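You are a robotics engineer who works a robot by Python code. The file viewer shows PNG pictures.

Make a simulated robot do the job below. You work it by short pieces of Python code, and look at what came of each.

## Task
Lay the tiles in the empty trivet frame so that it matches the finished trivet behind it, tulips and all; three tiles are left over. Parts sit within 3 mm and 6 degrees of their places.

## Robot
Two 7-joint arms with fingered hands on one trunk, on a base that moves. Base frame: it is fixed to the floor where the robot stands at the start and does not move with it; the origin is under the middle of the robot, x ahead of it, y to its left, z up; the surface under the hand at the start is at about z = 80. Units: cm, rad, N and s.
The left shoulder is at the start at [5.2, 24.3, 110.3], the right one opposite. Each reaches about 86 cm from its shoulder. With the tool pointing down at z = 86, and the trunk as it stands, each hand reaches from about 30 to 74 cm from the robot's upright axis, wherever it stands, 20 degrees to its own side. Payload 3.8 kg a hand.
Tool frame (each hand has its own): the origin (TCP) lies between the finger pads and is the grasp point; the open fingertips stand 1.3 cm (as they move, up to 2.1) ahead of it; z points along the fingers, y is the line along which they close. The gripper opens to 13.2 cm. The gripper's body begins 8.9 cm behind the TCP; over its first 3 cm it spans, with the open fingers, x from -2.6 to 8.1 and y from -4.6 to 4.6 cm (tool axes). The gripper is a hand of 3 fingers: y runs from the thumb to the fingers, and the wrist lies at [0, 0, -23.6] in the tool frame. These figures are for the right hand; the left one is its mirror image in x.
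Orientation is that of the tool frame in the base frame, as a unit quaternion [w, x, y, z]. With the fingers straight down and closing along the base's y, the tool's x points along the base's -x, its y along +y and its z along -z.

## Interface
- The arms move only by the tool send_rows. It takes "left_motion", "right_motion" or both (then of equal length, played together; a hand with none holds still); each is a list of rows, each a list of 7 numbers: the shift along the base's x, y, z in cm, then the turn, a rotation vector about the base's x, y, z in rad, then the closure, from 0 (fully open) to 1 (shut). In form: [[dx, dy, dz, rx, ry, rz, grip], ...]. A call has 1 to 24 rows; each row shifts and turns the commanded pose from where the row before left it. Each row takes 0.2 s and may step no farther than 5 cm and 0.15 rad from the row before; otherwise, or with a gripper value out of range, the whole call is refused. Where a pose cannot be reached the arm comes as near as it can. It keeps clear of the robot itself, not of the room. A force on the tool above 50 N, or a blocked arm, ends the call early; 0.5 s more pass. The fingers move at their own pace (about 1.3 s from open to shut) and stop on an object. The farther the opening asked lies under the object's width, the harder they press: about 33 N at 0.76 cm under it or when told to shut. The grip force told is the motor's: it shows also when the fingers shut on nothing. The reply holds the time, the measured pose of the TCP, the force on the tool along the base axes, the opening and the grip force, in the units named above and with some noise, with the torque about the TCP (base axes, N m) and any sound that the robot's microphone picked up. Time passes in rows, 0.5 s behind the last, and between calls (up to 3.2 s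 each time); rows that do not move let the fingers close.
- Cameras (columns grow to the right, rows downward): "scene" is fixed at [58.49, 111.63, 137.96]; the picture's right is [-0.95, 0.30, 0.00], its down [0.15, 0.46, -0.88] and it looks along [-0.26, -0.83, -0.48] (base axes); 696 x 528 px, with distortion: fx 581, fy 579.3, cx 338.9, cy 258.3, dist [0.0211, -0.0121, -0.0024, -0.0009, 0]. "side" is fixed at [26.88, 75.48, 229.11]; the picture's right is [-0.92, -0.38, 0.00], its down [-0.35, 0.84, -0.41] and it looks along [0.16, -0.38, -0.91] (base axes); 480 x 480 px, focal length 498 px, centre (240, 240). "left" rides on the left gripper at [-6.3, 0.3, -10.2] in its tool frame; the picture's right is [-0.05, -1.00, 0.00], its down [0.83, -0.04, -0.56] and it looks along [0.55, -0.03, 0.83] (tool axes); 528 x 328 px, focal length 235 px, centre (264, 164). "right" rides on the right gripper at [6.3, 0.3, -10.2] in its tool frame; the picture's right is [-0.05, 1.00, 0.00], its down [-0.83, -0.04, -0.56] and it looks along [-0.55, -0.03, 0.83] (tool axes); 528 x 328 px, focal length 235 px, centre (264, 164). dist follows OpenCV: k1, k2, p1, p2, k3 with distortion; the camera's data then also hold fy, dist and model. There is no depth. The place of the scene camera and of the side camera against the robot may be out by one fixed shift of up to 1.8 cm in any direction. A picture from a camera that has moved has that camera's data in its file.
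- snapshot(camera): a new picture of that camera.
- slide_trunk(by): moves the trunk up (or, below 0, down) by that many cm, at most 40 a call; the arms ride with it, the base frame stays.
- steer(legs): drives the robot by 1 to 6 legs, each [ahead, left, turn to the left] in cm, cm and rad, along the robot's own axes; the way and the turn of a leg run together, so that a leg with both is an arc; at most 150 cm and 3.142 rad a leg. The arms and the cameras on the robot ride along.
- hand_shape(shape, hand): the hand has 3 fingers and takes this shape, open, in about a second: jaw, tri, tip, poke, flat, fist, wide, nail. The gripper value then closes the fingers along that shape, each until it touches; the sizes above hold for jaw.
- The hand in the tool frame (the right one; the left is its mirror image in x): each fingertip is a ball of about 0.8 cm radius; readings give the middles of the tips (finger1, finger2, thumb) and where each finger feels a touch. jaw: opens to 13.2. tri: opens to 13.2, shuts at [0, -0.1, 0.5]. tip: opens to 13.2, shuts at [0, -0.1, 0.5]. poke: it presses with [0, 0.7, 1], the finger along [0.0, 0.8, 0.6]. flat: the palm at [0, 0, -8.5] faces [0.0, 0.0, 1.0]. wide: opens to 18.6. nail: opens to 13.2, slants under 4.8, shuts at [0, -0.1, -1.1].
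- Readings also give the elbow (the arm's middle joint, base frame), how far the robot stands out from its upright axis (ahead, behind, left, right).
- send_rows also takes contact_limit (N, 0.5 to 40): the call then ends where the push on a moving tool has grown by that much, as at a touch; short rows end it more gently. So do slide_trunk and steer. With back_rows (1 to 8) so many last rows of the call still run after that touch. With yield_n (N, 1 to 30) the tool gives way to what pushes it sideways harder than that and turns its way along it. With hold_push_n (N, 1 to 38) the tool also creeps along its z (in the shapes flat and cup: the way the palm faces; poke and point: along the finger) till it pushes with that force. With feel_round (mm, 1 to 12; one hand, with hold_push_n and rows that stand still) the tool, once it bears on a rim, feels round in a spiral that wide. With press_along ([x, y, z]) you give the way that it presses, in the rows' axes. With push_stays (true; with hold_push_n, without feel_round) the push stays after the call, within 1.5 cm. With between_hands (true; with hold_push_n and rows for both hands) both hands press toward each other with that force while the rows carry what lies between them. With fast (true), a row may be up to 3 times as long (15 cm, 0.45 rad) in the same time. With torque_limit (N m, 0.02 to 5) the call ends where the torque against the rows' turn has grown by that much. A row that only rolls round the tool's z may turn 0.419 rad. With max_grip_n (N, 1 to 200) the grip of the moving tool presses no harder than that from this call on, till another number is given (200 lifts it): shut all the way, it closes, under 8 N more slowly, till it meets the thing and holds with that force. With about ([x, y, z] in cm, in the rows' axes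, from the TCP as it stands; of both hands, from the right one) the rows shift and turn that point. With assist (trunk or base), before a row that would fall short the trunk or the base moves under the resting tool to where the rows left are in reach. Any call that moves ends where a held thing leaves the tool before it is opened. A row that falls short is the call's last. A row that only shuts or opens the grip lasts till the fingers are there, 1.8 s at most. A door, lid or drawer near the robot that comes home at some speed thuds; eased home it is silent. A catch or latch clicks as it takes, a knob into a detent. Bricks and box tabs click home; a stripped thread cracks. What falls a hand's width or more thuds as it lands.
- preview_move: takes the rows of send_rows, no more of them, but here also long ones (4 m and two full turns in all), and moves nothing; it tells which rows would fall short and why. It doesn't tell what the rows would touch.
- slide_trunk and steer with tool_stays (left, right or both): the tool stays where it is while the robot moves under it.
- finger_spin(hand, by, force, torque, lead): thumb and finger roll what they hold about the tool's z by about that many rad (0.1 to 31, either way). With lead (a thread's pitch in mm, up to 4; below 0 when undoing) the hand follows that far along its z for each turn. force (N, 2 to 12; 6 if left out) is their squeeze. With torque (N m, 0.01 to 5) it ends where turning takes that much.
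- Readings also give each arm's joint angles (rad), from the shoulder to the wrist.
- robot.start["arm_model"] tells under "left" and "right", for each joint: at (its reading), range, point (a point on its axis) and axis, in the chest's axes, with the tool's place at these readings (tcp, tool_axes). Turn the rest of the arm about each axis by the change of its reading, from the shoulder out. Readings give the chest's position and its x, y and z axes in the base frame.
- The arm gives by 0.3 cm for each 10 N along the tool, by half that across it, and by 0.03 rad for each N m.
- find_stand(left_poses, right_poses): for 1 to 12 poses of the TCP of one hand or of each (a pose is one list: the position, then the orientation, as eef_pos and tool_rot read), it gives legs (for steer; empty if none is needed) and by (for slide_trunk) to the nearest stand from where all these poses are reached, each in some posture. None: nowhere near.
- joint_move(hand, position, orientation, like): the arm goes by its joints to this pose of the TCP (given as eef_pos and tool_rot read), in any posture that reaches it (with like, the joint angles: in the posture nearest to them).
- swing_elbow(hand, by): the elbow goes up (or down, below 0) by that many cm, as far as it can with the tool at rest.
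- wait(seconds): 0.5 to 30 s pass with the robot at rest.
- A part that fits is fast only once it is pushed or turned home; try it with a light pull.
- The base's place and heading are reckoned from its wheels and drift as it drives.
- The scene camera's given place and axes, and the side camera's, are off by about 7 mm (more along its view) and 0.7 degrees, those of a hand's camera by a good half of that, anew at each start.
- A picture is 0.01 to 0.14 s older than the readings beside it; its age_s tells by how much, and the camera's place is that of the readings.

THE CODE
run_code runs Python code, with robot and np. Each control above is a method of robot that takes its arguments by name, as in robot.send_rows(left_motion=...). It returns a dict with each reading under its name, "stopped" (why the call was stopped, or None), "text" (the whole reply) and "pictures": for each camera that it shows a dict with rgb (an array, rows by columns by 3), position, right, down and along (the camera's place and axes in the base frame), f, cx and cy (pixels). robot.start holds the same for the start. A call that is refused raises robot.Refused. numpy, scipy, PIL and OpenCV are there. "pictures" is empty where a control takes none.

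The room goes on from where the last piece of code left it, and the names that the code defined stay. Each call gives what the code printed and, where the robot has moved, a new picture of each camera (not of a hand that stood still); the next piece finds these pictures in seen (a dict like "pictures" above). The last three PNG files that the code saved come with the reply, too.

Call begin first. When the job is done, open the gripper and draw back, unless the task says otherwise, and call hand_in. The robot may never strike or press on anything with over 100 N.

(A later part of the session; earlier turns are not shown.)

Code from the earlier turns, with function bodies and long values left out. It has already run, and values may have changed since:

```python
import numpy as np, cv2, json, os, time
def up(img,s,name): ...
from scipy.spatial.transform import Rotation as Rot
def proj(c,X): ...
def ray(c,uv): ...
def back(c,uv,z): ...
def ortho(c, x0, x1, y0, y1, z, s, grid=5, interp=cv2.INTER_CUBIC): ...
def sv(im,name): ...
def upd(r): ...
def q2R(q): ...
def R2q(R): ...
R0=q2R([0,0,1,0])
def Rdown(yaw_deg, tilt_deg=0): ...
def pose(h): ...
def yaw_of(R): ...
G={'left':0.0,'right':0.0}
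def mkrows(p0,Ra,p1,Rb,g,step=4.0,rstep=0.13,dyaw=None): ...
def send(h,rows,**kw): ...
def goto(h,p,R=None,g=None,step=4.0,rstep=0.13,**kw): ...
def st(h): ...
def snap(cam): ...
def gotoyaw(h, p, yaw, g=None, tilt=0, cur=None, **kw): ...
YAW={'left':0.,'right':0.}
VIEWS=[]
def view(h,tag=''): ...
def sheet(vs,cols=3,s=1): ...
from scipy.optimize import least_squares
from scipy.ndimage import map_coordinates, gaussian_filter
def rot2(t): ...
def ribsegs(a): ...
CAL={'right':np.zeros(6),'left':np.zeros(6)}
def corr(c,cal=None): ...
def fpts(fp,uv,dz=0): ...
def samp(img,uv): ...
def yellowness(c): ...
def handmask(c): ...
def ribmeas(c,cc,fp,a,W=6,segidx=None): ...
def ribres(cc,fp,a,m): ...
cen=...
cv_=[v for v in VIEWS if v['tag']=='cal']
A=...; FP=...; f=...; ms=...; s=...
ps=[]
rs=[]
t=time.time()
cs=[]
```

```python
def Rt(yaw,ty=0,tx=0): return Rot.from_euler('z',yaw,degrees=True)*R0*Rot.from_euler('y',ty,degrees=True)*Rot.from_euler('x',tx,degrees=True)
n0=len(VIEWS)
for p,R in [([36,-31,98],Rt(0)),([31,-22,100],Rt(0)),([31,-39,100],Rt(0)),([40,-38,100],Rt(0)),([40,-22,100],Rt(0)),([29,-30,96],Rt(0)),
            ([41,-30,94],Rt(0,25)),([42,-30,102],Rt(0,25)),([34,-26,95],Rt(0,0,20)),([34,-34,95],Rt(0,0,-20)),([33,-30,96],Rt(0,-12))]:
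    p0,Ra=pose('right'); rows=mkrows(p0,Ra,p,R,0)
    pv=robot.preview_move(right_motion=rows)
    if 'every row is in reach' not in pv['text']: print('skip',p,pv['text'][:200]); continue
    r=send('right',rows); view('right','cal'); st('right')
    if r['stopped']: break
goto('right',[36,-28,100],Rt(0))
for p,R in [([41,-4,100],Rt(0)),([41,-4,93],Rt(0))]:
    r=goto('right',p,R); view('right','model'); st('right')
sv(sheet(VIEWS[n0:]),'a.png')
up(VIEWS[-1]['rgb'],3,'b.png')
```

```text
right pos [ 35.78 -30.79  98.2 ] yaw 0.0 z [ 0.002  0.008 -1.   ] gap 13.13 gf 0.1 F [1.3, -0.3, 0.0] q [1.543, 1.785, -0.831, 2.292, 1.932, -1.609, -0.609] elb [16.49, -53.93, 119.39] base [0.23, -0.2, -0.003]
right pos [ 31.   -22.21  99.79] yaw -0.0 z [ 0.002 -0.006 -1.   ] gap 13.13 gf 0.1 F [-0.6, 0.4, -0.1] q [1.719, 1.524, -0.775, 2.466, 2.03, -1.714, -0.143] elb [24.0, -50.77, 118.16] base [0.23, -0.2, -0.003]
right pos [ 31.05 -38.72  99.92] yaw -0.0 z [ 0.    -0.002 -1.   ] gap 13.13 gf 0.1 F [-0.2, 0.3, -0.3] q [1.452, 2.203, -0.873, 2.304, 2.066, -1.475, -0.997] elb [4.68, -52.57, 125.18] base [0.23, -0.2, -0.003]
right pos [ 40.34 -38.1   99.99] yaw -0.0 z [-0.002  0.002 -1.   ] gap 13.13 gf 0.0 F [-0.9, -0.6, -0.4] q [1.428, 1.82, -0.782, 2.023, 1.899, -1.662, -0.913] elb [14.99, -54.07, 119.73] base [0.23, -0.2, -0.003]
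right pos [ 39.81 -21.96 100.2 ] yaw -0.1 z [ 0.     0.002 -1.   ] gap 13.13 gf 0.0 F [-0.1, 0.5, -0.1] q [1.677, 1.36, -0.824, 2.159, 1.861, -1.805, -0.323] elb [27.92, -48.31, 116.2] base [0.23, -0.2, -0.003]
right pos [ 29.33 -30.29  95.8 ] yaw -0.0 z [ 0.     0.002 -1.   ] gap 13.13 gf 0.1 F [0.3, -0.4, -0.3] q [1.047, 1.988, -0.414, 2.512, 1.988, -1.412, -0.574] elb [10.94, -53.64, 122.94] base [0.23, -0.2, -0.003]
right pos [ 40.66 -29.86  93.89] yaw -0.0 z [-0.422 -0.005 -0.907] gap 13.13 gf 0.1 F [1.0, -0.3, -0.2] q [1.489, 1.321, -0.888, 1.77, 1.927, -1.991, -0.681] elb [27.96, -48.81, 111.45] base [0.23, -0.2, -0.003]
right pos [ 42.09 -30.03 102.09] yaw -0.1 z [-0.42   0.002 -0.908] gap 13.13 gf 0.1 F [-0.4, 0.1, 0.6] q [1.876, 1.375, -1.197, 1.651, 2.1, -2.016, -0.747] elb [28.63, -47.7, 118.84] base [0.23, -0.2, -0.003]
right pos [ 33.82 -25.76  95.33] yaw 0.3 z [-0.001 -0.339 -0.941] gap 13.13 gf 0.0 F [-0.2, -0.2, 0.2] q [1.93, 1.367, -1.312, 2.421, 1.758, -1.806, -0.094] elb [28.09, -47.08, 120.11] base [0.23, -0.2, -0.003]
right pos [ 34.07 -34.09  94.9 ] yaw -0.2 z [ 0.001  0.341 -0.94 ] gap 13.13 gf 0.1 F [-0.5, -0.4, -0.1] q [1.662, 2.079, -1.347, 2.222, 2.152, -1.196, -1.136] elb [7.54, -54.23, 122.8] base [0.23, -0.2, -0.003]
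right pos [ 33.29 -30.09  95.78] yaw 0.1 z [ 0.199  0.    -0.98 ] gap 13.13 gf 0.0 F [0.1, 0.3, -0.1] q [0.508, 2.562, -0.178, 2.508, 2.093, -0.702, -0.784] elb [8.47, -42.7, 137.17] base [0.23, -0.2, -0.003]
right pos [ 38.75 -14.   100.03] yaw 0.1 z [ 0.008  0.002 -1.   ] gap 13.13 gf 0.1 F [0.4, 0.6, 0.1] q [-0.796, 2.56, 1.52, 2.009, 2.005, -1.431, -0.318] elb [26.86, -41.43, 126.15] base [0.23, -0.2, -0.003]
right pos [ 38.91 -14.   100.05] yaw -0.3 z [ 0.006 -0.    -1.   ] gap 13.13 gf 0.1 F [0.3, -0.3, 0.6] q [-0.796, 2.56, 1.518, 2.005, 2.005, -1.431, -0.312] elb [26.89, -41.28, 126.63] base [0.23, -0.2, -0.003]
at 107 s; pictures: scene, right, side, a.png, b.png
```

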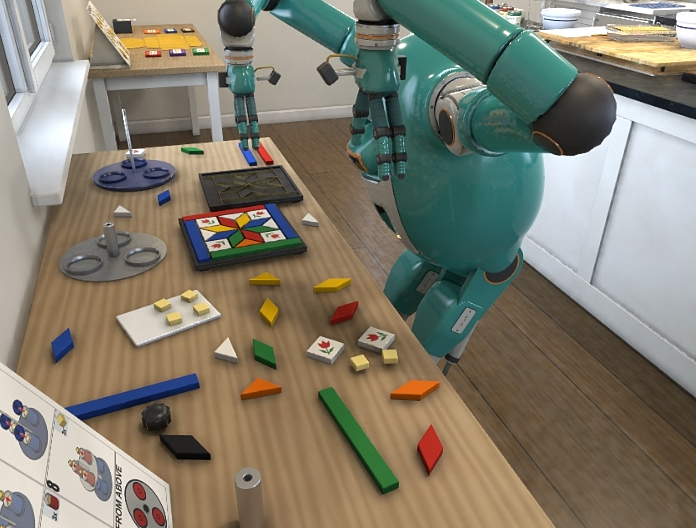

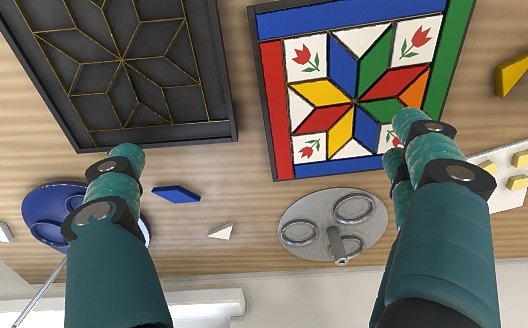

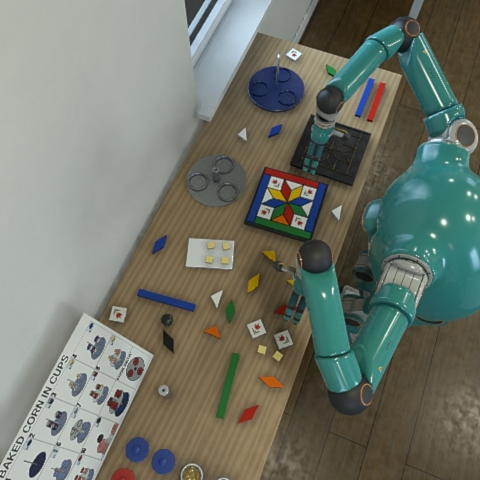

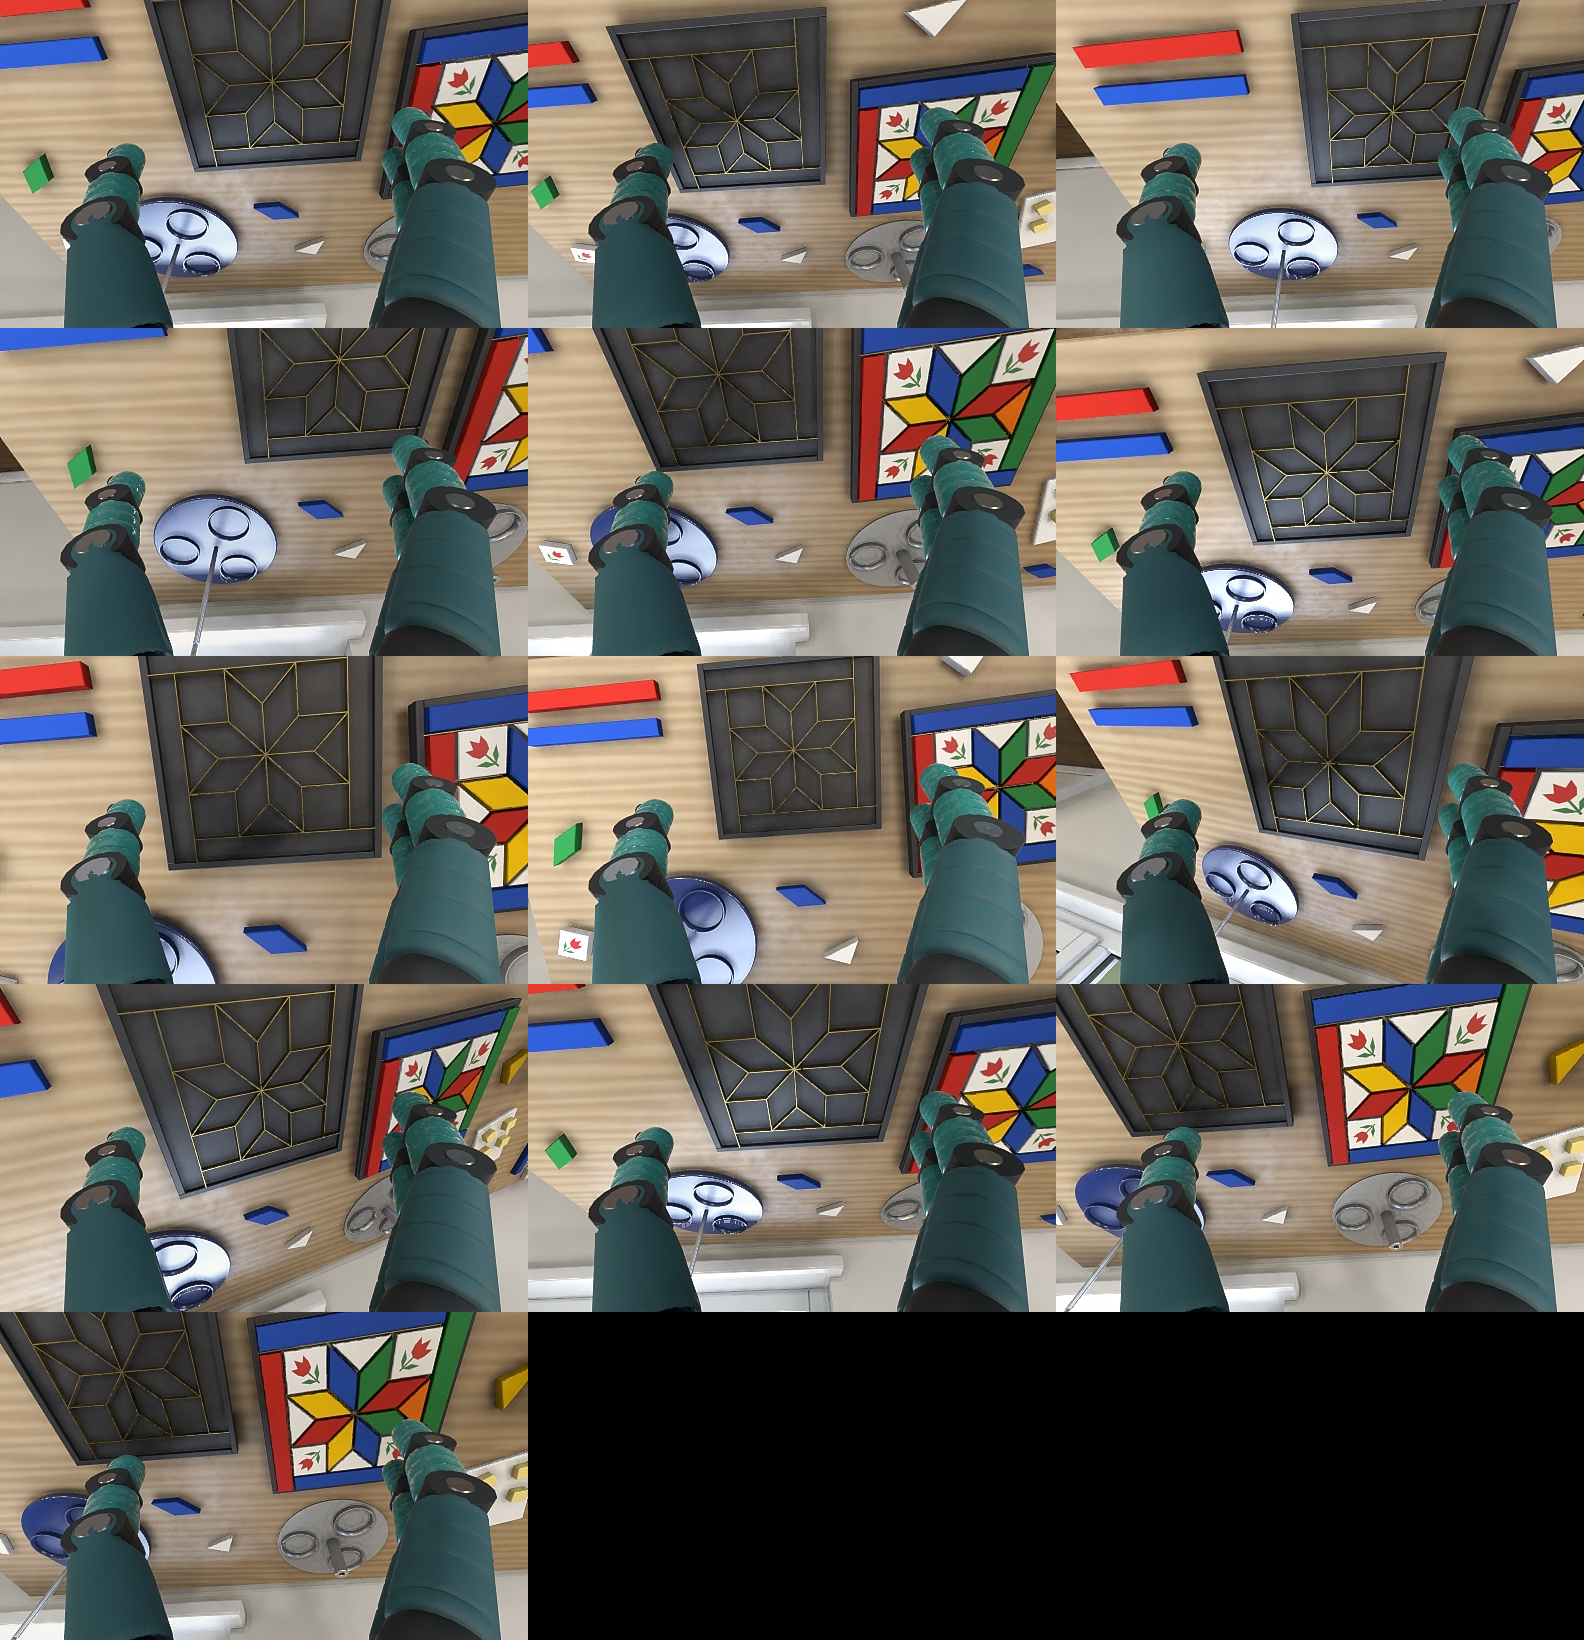

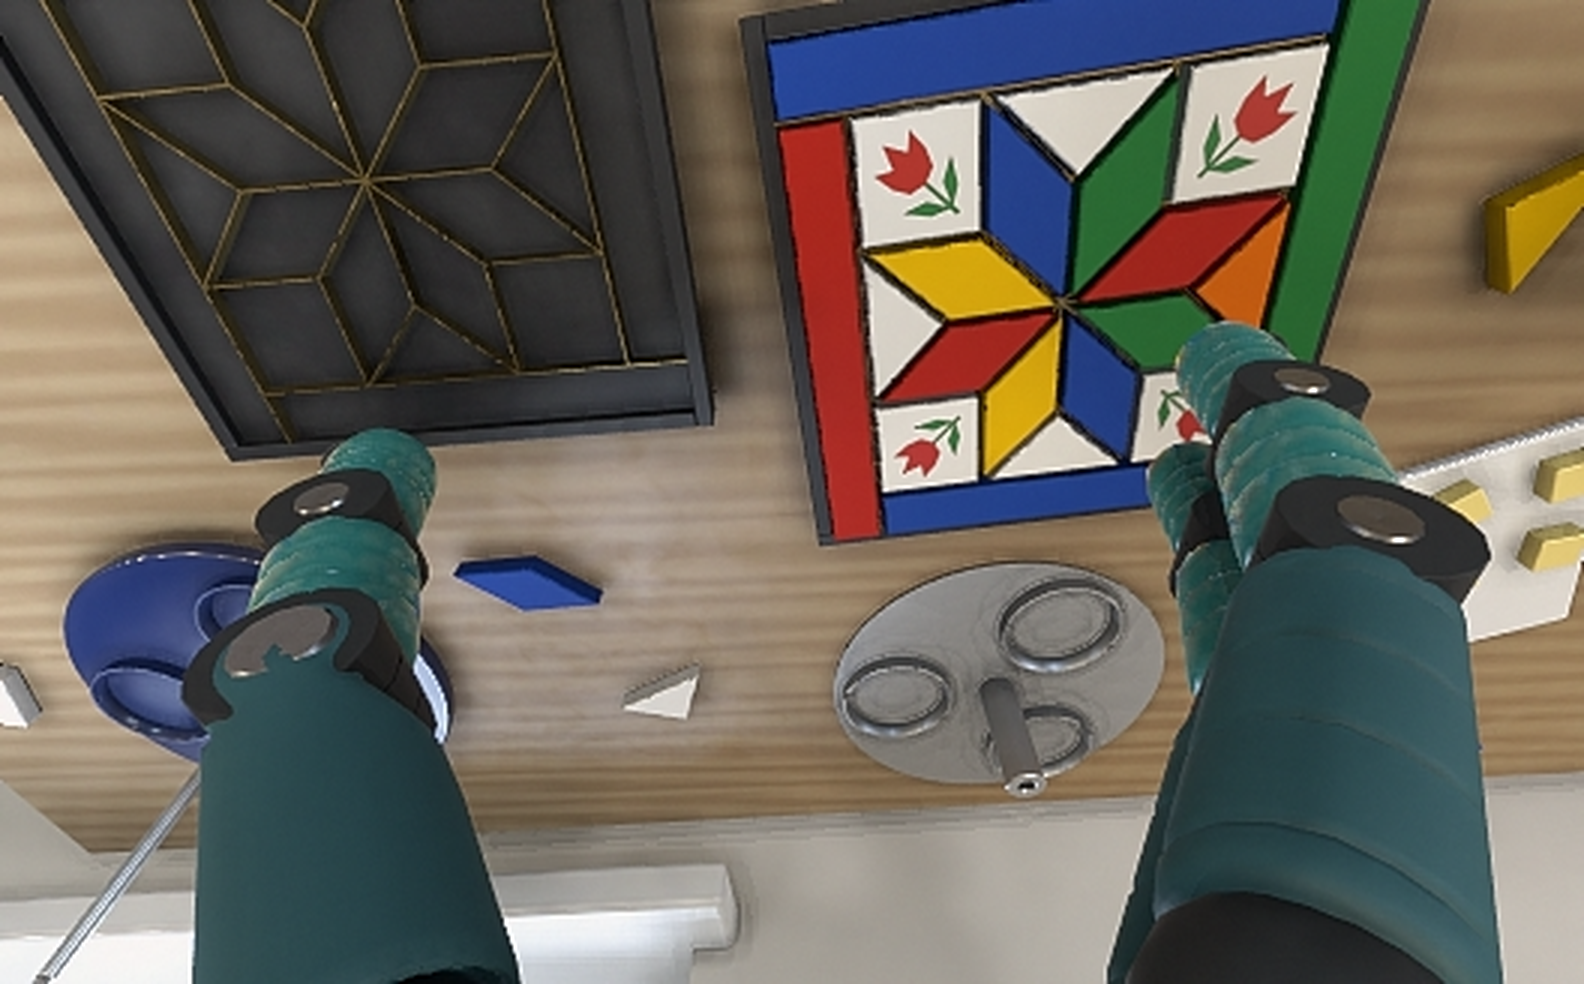

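```python
print(r['text'])
r=upd(robot.joint_move(hand='right',position=[39,-18,104],orientation=R2q(Rt(0)),like=[1.7,1.3,-0.82,2.16,1.86,-1.8,-0.25]))
print(r['text'])
cv_=[v for v in VIEWS if v['tag'] in('cal','model')]
def fitcal(cv_,h,FP,A,cal,fixA=False):
  for W in (7,4,3):
    ms=[ribmeas(c,corr(c,cal),FP,A,W) for c in cv_]
    n=len(cv_)
    def f(x):
        out=[]
        for i,(c,m) in enumerate(zip(cv_,ms)):
            d=x[11+6*i:17+6*i]
            if len(m): out.append(ribres(corr(c,x[5:11]+d),x[:4],x[4],m)/0.3)
            out.append(d[:3]/0.06); out.append(d[3:]/0.0012)
        return np.concatenate(out+[x[5:8]/0.4,x[8:11]/0.007]+([[(x[4]-A)/0.001]] if fixA else []))
    s=least_squares(f,np.r_[FP,A,cal,np.zeros(6*n)],loss='soft_l1',f_scale=2)
    FP=s.x[:4]; A=s.x[4]; cal=s.x[5:11]
  sd=np.sqrt(np.diag(np.linalg.inv(s.jac.T@s.jac)))[:11]
  print(np.round(s.x[:11],4),'\nsd',np.round(sd,4),[len(m) for m in ms]); print(np.round(s.x[11:].reshape(-1,6).std(0),4))
  return FP,A,cal
FP,A,CAL['right']=fitcal(cv_,'right',FP,A,CAL['right'])
```

```text
clock: 106.8
left_eef_pos: [27.31, 34.56, 110.5]
left_tool_rot: [0.001, -0.001, 1.0, -0.001]
left_ft_force: [0.4, 0.2, -0.4]
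left_ft_torque: [-0.01, 0.0, -0.02]
left_finger_gap: 13.2
left_grasp_force: 0.1
left_shape: jaw
left_fingertips: [[-1.17, 7.48, 0.51], [1.19, 7.47, 0.47], [0.0, -7.45, 0.44]]
left_joint angles: [0.206, 1.822, 0.941, 2.189, -0.892, 1.997, -0.606]
left_elbow: [10.48, 54.91, 120.12]
right_eef_pos: [38.91, -14.01, 100.04]
right_tool_rot: [0.003, 0.003, 1.0, 0.001]
right_ft_force: [0.0, -0.1, -0.3]
right_ft_torque: [-0.02, 0.03, 0.0]
right_finger_gap: 13.13
right_grasp_force: 0.2
right_shape: jaw
right_fingertips: [[1.19, 7.4, 0.44], [-1.24, 7.4, 0.53], [0.0, -7.42, 0.36]]
right_joint angles: [-0.796, 2.56, 1.518, 2.005, 2.005, -1.431, -0.312]
right_elbow: [26.89, -41.28, 126.63]
right hand out of reach, approached as far as the arm can: row 1 (row 1: joint 2 at its end (1 is at the shoulder); short by 3.1 cm and 0.0 rad)
right joints allow a turn about the tool's z of: [3.316, -2.618]
trunk travel left (down, up): [-41.5, 6.7]
robot x, y, heading: [0.23, -0.2, -0.003]
stands out: [43.3, 28.0, 61.9, 48.4]
chest position: [2.76, -0.02, 111.7]
chest axes: [[0.9297, 0.0, -0.3683], [0.0, 1.0, 0.0], [0.3683, 0.0, 0.9297]]
clock: 112.8
left_eef_pos: [27.31, 34.57, 110.51]
left_tool_rot: [0.001, -0.001, 1.0, -0.001]
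left_ft_force: [-0.4, -0.4, -0.8]
left_ft_torque: [0.0, -0.05, -0.01]
left_finger_gap: 13.2
left_grasp_force: 0.1
left_shape: jaw
left_fingertips: [[-1.17, 7.48, 0.51], [1.19, 7.47, 0.47], [0.0, -7.45, 0.44]]
left_joint angles: [0.255, 1.819, 0.904, 2.187, -0.887, 2.005, -0.599]
left_elbow: [10.74, 54.68, 119.91]
right_eef_pos: [38.9, -18.0, 104.05]
right_tool_rot: [-0.002, -0.001, 1.0, -0.001]
right_ft_force: [0.5, -0.6, -0.6]
right_ft_torque: [-0.02, 0.01, 0.01]
right_finger_gap: 13.13
right_grasp_force: 0.1
right_shape: jaw
right_fingertips: [[1.19, 7.4, 0.44], [-1.24, 7.4, 0.53], [0.0, -7.42, 0.36]]
right_joint angles: [1.831, 1.25, -0.867, 2.121, 1.937, -1.852, -0.202]
right_elbow: [30.65, -45.09, 118.6]
trunk travel left (down, up): [-41.5, 6.7]
robot x, y, heading: [0.23, -0.2, -0.003]
stands out: [43.4, 28.0, 61.9, 52.2]
chest position: [2.78, 0.07, 111.7]
chest axes: [[0.9287, 0.0, -0.3707], [0.0, 1.0, -0.0001], [0.3707, 0.0001, 0.9287]]
[ 3.64735e+01 -2.97240e+01  8.18846e+01  1.42000e-02  4.81390e+00
 -8.05000e-02 -7.41000e-02 -4.56100e-01 -7.80000e-03  1.90000e-03
  1.01000e-02] 
sd [0.0185 0.0176 0.0923 0.002  0.0098 0.0265 0.0559 0.0926 0.0006 0.0012
 0.0017] [108, 102, 102, 106, 102, 95, 89, 98, 97, 108, 105, 89, 95, 105, 101, 68, 77, 108, 107, 108, 108, 108, 95, 78, 74]
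[0.041  0.0447 0.0562 0.0009 0.0005 0.0011]
at 113 s; pictures: scene, right, side
```

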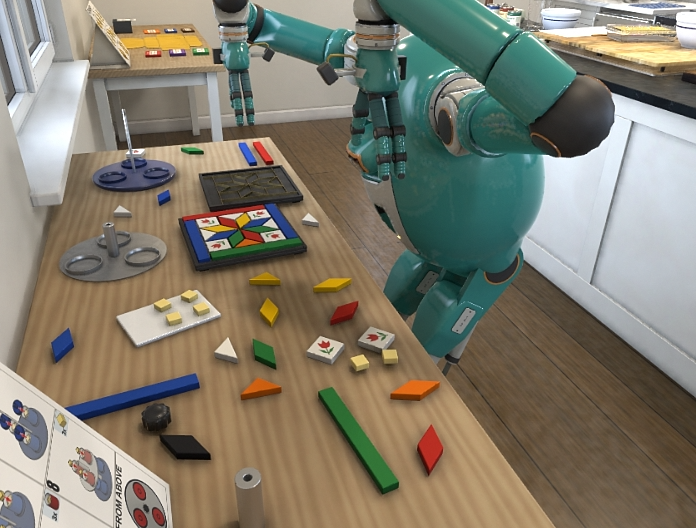

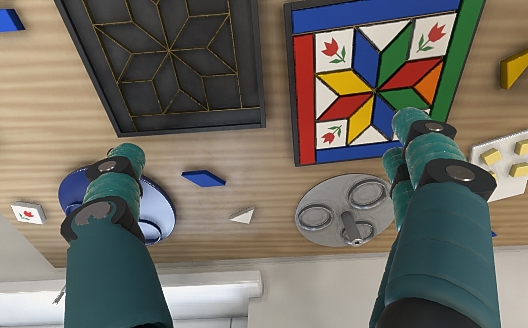

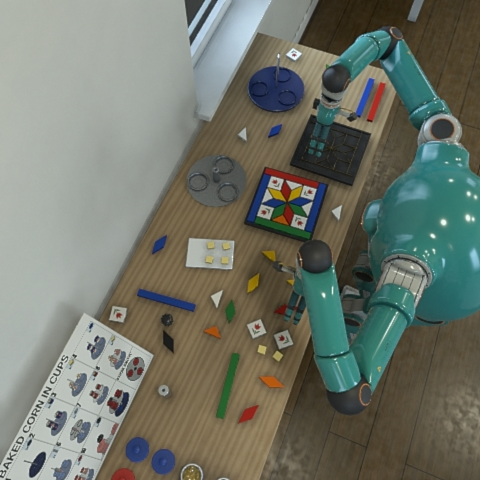

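```python
CMD={}   # running estimate of the commanded pose
def resync(h): p,R=pose(h); CMD[h]=[p.copy(),R,1]
resync('right'); resync('left')
class Halt(Exception): pass
def send(h,rows,check=True,**kw):
    r=None
    for i in range(0,len(rows),24):
        ch=rows[i:i+24]
        r=upd(robot.send_rows(**{h+'_motion':ch},**kw))
        G[h]=ch[-1][6]
        for w in ch:
            CMD[h][0]=CMD[h][0]+np.array(w[:3]); CMD[h][1]=Rot.from_rotvec(w[3:6])*CMD[h][1]
        bad=[l for l in r['text'].split('\n') if 'out of reach' in l or 'sound' in l or 'heard' in l or 'microphone' in l]
        if bad: print('NOTE',bad)
        if r['stopped'] or any('out of reach' in b for b in bad):
            resync(h); ya=yaw_of(pose(h)[1]); YAW[h]=ya+360*round((YAW[h]-ya)/360)
            if check: raise Halt(str(r['stopped'])+str(bad))
            return r
    p,R=pose(h)
    if 'hold_push_n' in kw or 'yield_n' in kw or np.linalg.norm(p-CMD[h][0])>0.8: resync(h)
    elif np.linalg.norm(np.array(rows)[:,:6].sum(0))>0.5 and np.linalg.norm(r[h+'_ft_force'])<2.5:
        n=min(CMD[h][2]+1,5); CMD[h][2]=n
        CMD[h][0]=CMD[h][0]+(p-CMD[h][0])/n
        CMD[h][1]=Rot.from_rotvec((R*CMD[h][1].inv()).as_rotvec()/n)*CMD[h][1]
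    return r
def plan(h,p,yaw=None,g=None,ty=0,step=4.0):
    p0,Ra=CMD[h][0],CMD[h][1]; y0=YAW[h]
    if yaw is None: yaw=y0
    if g is None: g=G[h]
    n=int(max(1,np.ceil(abs(yaw-y0)/100))); rows=[]; pp=p0; Rp=Ra
    for i in range(1,n+1):
        pi=p0+(np.asarray(p,float)-p0)*i/n; Ri=Rt(y0+(yaw-y0)*i/n,ty*i/n)
        rows+=mkrows(pp,Rp,pi,Ri,g,step,0.14); pp,Rp=pi,Ri
    return rows,yaw
def pvw(h,rows):
    k=int(np.ceil(len(rows)/24)); a=np.array(rows)
    if k>1: rows=[list(map(float,[*a[i:i+k,:6].sum(0),a[i,6]])) for i in range(0,len(a),k)]
    return robot.preview_move(**{h+'_motion':rows})['text']
def mv(h,p,yaw=None,g=None,ty=0,step=4.0,prev=True,**kw):
    rows,yaw=plan(h,p,yaw,g,ty,step)
    if prev:
        t=pvw(h,rows)
        if 'every row is in reach' not in t: raise Halt('preview: '+t)
    YAW[h]=yaw
    return send(h,rows,**kw)
def here(h): return CMD[h][0].copy()
def grip(h,g,**kw): return send(h,[[0,0,0,0,0,0,float(g)]],**kw)
YAW['right']=0
n0=len(VIEWS)
for p,yaw,ty in [([42,-4,99],0,0),([42,-4,91],0,0),([46,-6,92],0,15),([42,-15,88.5],90,0),([53,-31,92],0,0),([55,-31,87],0,0),([55,-31,88],-60,0),([55,-31,88],90,0)]:
    mv('right',p,yaw,ty=ty); view('right','look'); st('right')
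sv(sheet(VIEWS[n0:]),'a.png')
up(VIEWS[n0+3]['rgb'],3,'b.png')
```

```text
right pos [42.29 -3.77 98.93] yaw 0.1 z [ 0.002  0.002 -1.   ] gap 13.13 gf 0.1 F [-0.1, -0.3, 0.7] q [1.958, 0.819, -1.105, 1.89, 1.758, -1.733, -0.042] elb [38.04, -33.11, 117.32] base [0.23, -0.2, -0.003]
right pos [41.96 -3.91 91.24] yaw 0.1 z [ 0.002  0.002 -1.   ] gap 13.13 gf 0.1 F [-0.1, -0.5, 0.7] q [1.819, 0.801, -1.199, 1.95, 1.6, -1.62, -0.03] elb [38.24, -33.72, 113.14] base [0.23, -0.2, -0.003]
right pos [45.92 -6.05 92.03] yaw -0.4 z [-0.256  0.005 -0.967] gap 13.13 gf 0.0 F [0.0, -0.3, -0.4] q [1.808, 0.763, -1.171, 1.571, 1.808, -1.744, -0.337] elb [38.45, -32.6, 112.74] base [0.23, -0.2, -0.003]
right pos [ 41.86 -15.13  88.28] yaw 89.8 z [ 0.001 -0.001 -1.   ] gap 13.13 gf 0.1 F [-0.5, -0.6, -0.1] q [1.611, 1.11, -1.114, 2.115, 1.552, -1.597, -1.778] elb [32.85, -43.33, 111.18] base [0.23, -0.2, -0.003]
right pos [ 53.08 -31.15  92.1 ] yaw -0.0 z [-0.002  0.    -1.   ] gap 13.13 gf 0.1 F [0.1, 0.4, 0.2] q [1.592, 1.319, -1.052, 1.646, 1.627, -1.627, -0.869] elb [28.16, -48.16, 114.03] base [0.23, -0.2, -0.003]
right pos [ 55.   -31.23  87.05] yaw -0.0 z [-0.002  0.    -1.   ] gap 13.13 gf 0.0 F [-0.8, -0.3, 0.4] q [1.55, 1.248, -1.115, 1.552, 1.571, -1.531, -0.913] elb [29.65, -47.22, 111.77] base [0.23, -0.2, -0.003]
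right pos [ 54.92 -30.94  88.05] yaw -60.2 z [ 0.001 -0.003 -1.   ] gap 13.13 gf 0.0 F [0.2, -0.5, 0.3] q [1.56, 1.253, -1.103, 1.562, 1.574, -1.553, 0.145] elb [29.93, -46.86, 112.25] base [0.23, -0.2, -0.003]
right pos [ 54.95 -30.87  87.93] yaw 89.7 z [-0.004  0.001 -1.   ] gap 13.13 gf 0.0 F [0.4, 0.2, -0.4] q [1.545, 1.243, -1.079, 1.548, 1.567, -1.567, -2.478] elb [29.94, -46.89, 111.75] base [0.23, -0.2, -0.003]
at 133 s; pictures: scene, right, side, a.png, b.png
```

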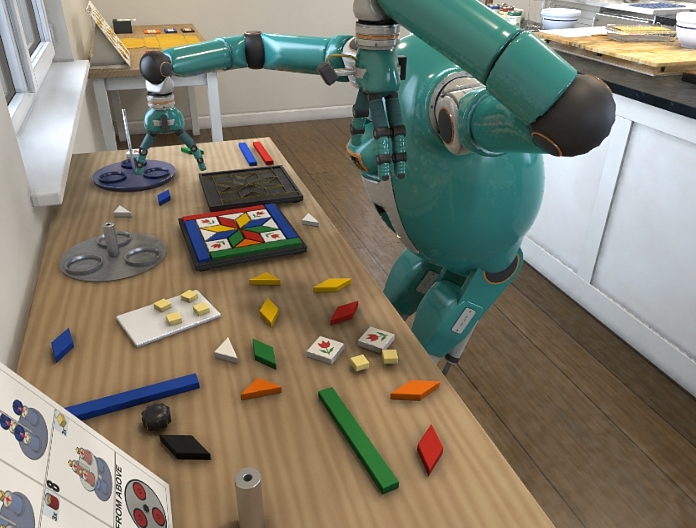

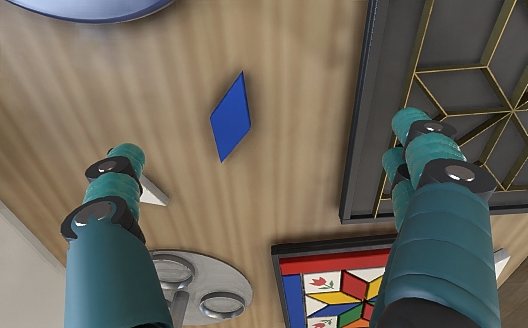

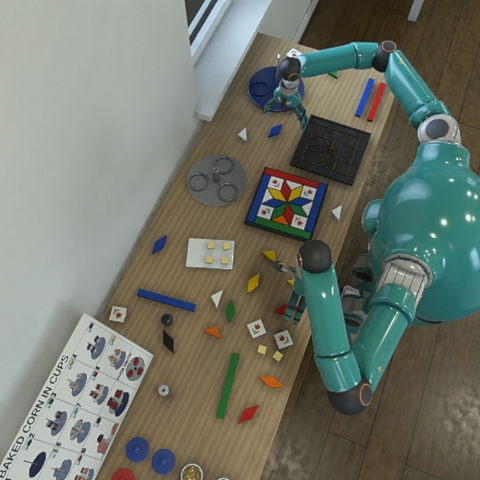

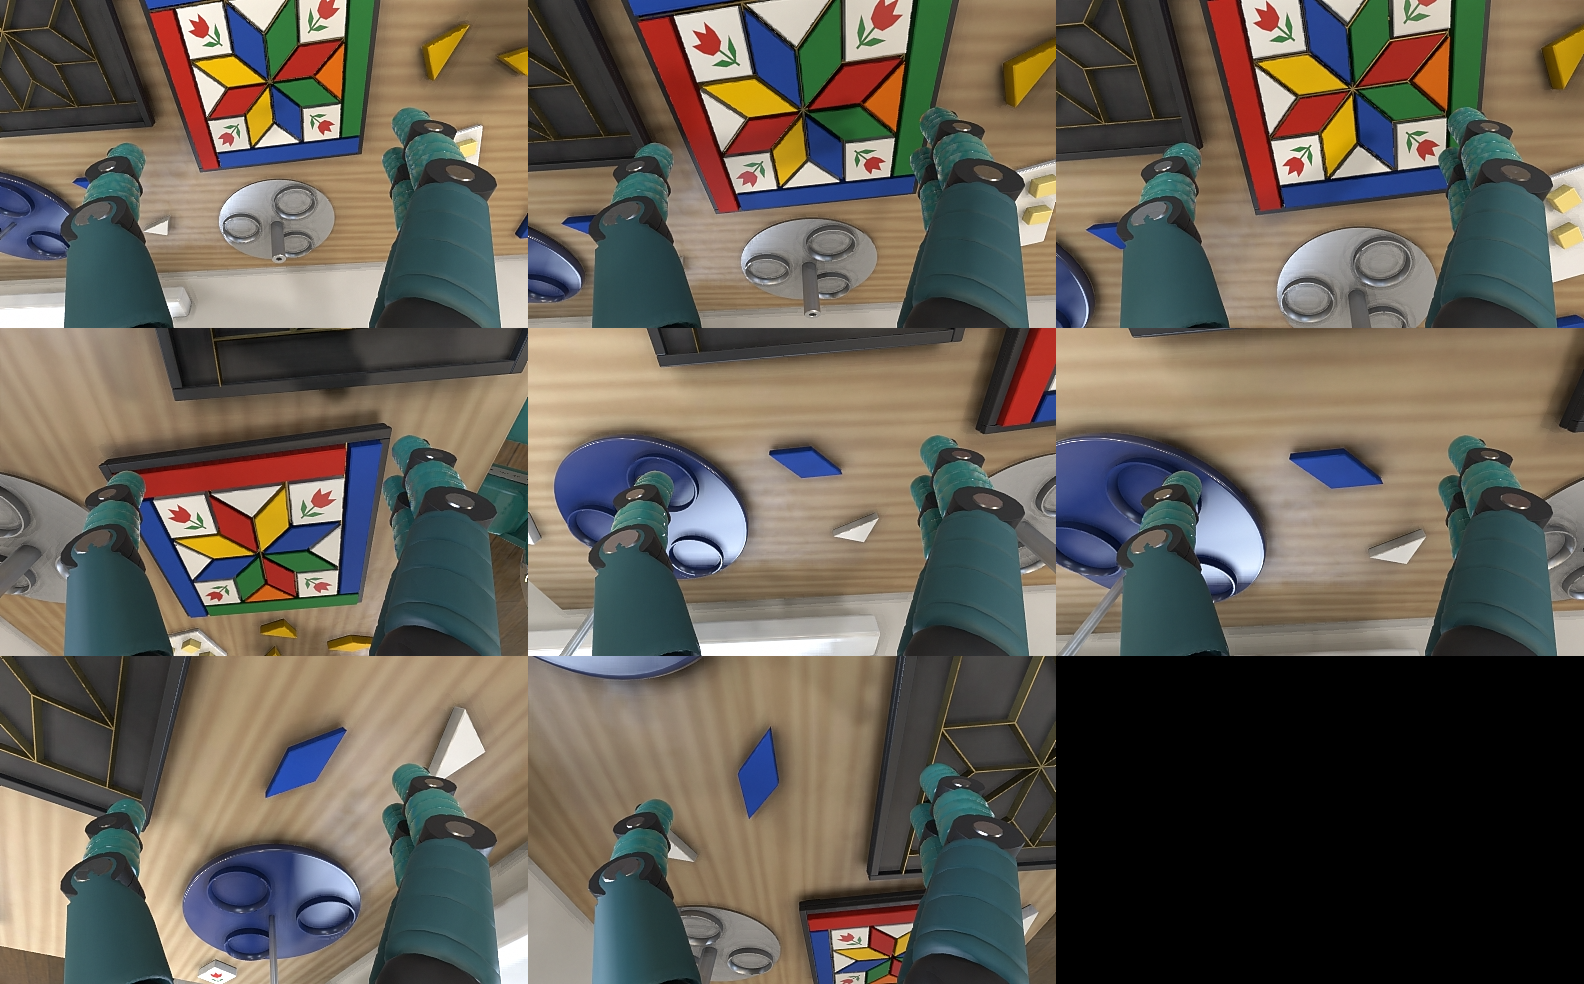

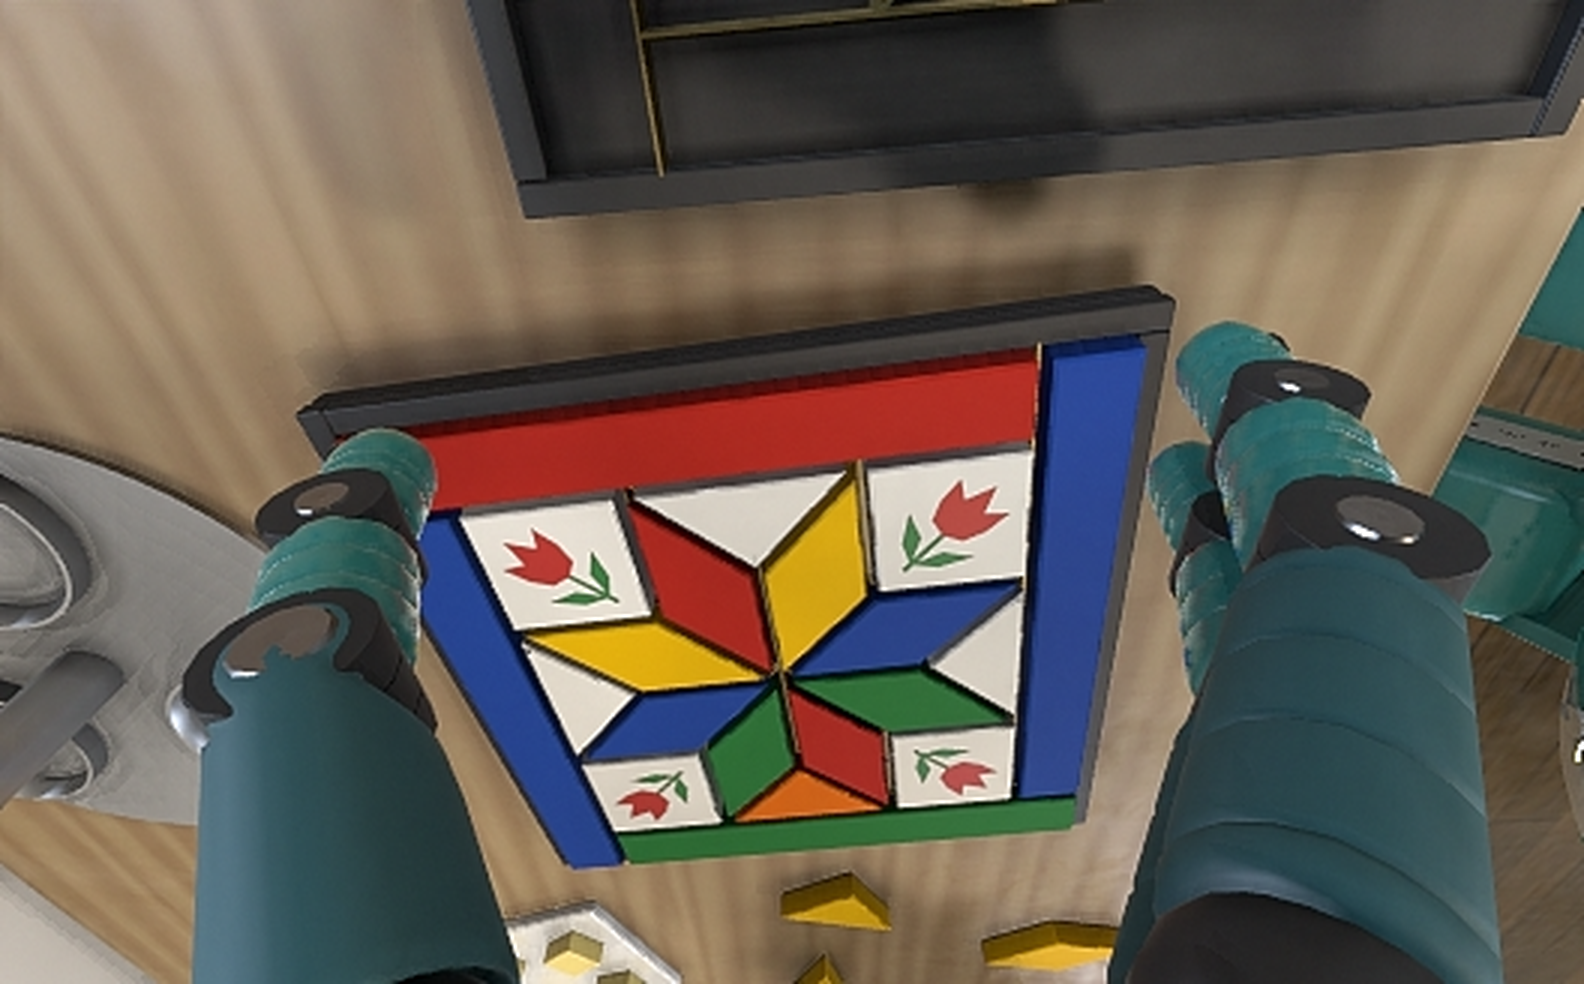

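```python
def inset(poly,d):
    poly=np.asarray(poly,float); n=len(poly); L=[]
    for i in range(n):
        e=poly[(i+1)%n]-poly[i]; e/=np.linalg.norm(e); nn=np.array([e[1],-e[0]]); L.append((nn,nn@poly[i]-d))
    return np.array([np.linalg.solve(np.array([L[i-1][0],L[i][0]]),[L[i-1][1],L[i][1]]) for i in range(n)])
a_=4.8; c8,s8=np.cos(np.pi/8),np.sin(np.pi/8); s_=a_/np.sqrt(2); h_=a_+s_
BW=2.4
def cell(kind):
    if kind=='rh': return np.array([[a_*c8,0],[0,a_*s8],[-a_*c8,0],[0,-a_*s8]])
    if kind=='sq': return np.array([[1,1],[-1,1],[-1,-1],[1,-1]])*a_/2
    if kind=='tr':
        rin=a_*(2-np.sqrt(2))/2   # origin at the incentre, apex to +x
        return np.array([[s_-rin,0],[-rin,s_],[-rin,-s_]])
    if kind=='bar': return np.array([[1,1],[-1,1],[-1,-1],[1,-1]])*[(2*h_+BW)/2,BW/2]
INS={'rh':0.15,'sq':0.15,'tr':0.15,'bar':0.15}; TH=0.8
def tpoly(kind,ins=None): return inset(cell(kind),INS[kind] if ins is None else ins)
def tverts(poly,x,th):
    # x = cx,cy,ztop,theta[,tiltx,tilty]
    R=Rot.from_euler('z',x[3])
    if len(x)>=6: R=Rot.from_rotvec([x[4],x[5],0])*R
    top=R.apply(np.c_[poly,np.zeros(len(poly))])+x[:3]
    return top, top-R.apply([0,0,th])
def edgemeas(cc,poly,x,th,W=4,toponly=False,mask=None,thr=6,dens=0.35):
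    img=cc['rgb'].astype(float); top,bot=tverts(poly,x,th); n=len(poly); out=[]
    hm=handmask(cc) if mask is None else mask
    ts=np.linspace(-W-1,W+1,int(8*(W+1)+1)); H_,W_=hm.shape
    for i in range(n):
        j=(i+1)%n; e=top[j]-top[i]; nn=np.cross(e,top[i]-bot[i]); 
        vis=nn@(cc['position']-top[i])>0
        L=np.linalg.norm(e); k=int(np.clip(L/dens/2,3,14))
        for t in np.linspace(0.14,0.86,k):
            dt=np.linspace(-1,1,5)*0.3/k
            ut=proj(cc,top[i]+np.outer(t+dt,e)); ub=proj(cc,bot[i]+np.outer(t+dt,e))
            d=ut[-1]-ut[0]; d/=np.linalg.norm(d); nv=np.array([-d[1],d[0]])
            sep=abs((ub[2]-ut[2])@nv)
            lv=[0] if not vis else ([0,1] if sep>3.5 else [1])
            if toponly: lv=[0] if (not vis or sep>2.0 or sep<0.6) else []
            for l in lv:
                uv=ub if l else ut
                if uv[:,0].min()<W+2 or uv[:,0].max()>W_-2-W or uv[:,1].min()<W+2 or uv[:,1].max()>H_-2-W: continue
                if hm[int(uv[2,1]),int(uv[2,0])]: continue
                pts=uv[:,None,:]+ts[None,:,None]*nv
                pr=np.stack([samp(img[...,ch],pts).mean(0) for ch in range(3)],1)
                gr=np.linalg.norm(pr[4:]-pr[:-4],axis=1); tg=ts[2:-2]
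                Wl=W if not(vis and sep>3.5) else min(W,sep/2)
                sc=gr*(abs(tg)<=Wl); m=sc.argmax()
                if gr[m]<thr or m==0 or m==len(gr)-1 or gr[m]<gr[m-1] or gr[m]<gr[m+1]: continue
                w=np.clip(gr-0.5*gr[m],0,None)*(abs(tg-tg[m])<=1.3); o=(w*tg).sum()/w.sum()
                out.append((i,t,l,*(uv[2]+o*nv),*nv))
    return np.array(out).reshape(-1,7)
def edgeres(cc,poly,x,th,m):
    if len(m)==0: return np.zeros(0)
    top,bot=tverts(poly,x,th); i=m[:,0].astype(int); j=(i+1)%len(poly)
    P0=np.where(m[:,2:3]>0,bot[i],top[i]); P1=np.where(m[:,2:3]>0,bot[j],top[j])
    return ((proj(cc,P0+(P1-P0)*m[:,1:2])-m[:,3:5])*m[:,5:7]).sum(1)
def drawtile(cc,poly,x,th,ms=None,S_=5,pad=18):
    top,bot=tverts(poly,x,th); ut,ub=proj(cc,top),proj(cc,bot); al=np.r_[ut,ub]
    cx,cy=(al.min(0)+al.max(0))/2; hw=max((al.max(0)-al.min(0)).max()/2+pad,30); S_=520/(2*hw)
    M=np.array([[S_,0,-(cx-hw)*S_+0.5*S_-0.5],[0,S_,-(cy-hw)*S_+0.5*S_-0.5]])
    im=cv2.warpAffine(cc['rgb'],M,(520,520),flags=cv2.INTER_CUBIC)
    T=lambda u:((u-[cx-hw,cy-hw])*S_*16-8).astype(np.int32)
    cv2.polylines(im,[T(ut)],True,(255,0,255),1,cv2.LINE_AA,4); cv2.polylines(im,[T(ub)],True,(0,255,255),1,cv2.LINE_AA,4)
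    if ms is not None:
        for u in ms[:,3:5]: cv2.circle(im,tuple(int(v) for v in T(u)),32,(255,255,0),-1,cv2.LINE_AA,4)
    return im
def fitfull(vs,kind,x,th,ins,Ws=(8,5,3,2)):
    ccs=[corr(c) for c in vs]; x=np.array(x,float); n=len(vs); d=np.zeros((n,3))
    for W in Ws:
        ms=[edgemeas(cc,tpoly(kind,ins),x+np.r_[d[i],0],th,W) for i,cc in enumerate(ccs)]
        def f(p):
            dd=p[6:].reshape(n,3)
            return np.concatenate([edgeres(cc,tpoly(kind,p[5]),p[:4]+np.r_[dd[i],0],p[4],m)/0.3 for i,(cc,m) in enumerate(zip(ccs,ms))]+[dd.ravel()/0.06])
        s=least_squares(f,np.r_[x,th,ins,d.ravel()],loss='soft_l1',f_scale=1.5)
        x=s.x[:4]; th=s.x[4]; ins=s.x[5]; d=s.x[6:].reshape(n,3)
    print(kind,np.round(x[:3],3),round(np.degrees(x[3]),2),'th %.3f ins %.3f'%(th,ins),'rms',round(s.fun.std()*0.3,2),np.round(d,2).tolist())
    return x,th,ins,[drawtile(cc,tpoly(kind,ins),x+np.r_[d[i],0],th,m) for i,(cc,m) in enumerate(zip(ccs,ms))]
lk=VIEWS[n0+4:]
sv(np.hstack([ortho(corr(c),50,72,-38,-18,80.8,20,5) for c in lk]),'a.png')
```

```text
at 133 s; pictures: a.png
```

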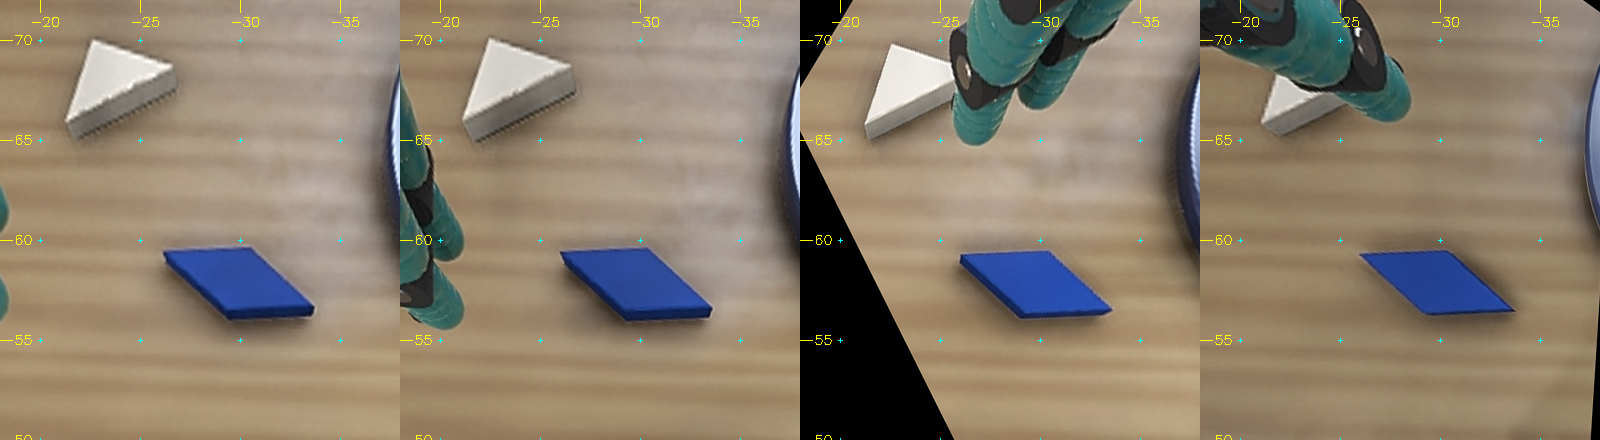

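```python
x1,th1,in1,i1=fitfull(lk,'rh',[58,-29.85,80.9,np.radians(68.5)],0.9,0.2,(4,3,2))
x2,th2,in2,i2=fitfull(lk[:3],'tr',[68.5,-23.2,80.9,np.radians(26)],0.9,0.2,(5,3,2))
sv(sheet(i1+i2,4,0.75),'a.png')
mvs=[VIEWS[n0+i] for i in range(4)]
sv(np.hstack([ortho(corr(c),31,56,-16,10,82.3,30,5) for c in (mvs[2],mvs[3])]),'b.png')
```

```text
rh [ 57.741 -29.978  81.423] 69.61 th 1.108 ins 0.218 rms 0.75 [[-0.0, 0.01, 0.03], [-0.07, 0.11, 0.02], [0.0, -0.16, -0.1], [0.08, -0.0, 0.02]]
tr [ 69.69  -22.839  79.548] 26.85 th 1.127 ins 0.110 rms 2.79 [[-0.03, -0.15, 0.0], [-0.1, 0.01, 0.29], [3.54, 0.1, -3.64]]
at 133 s; pictures: a.png, b.png
```

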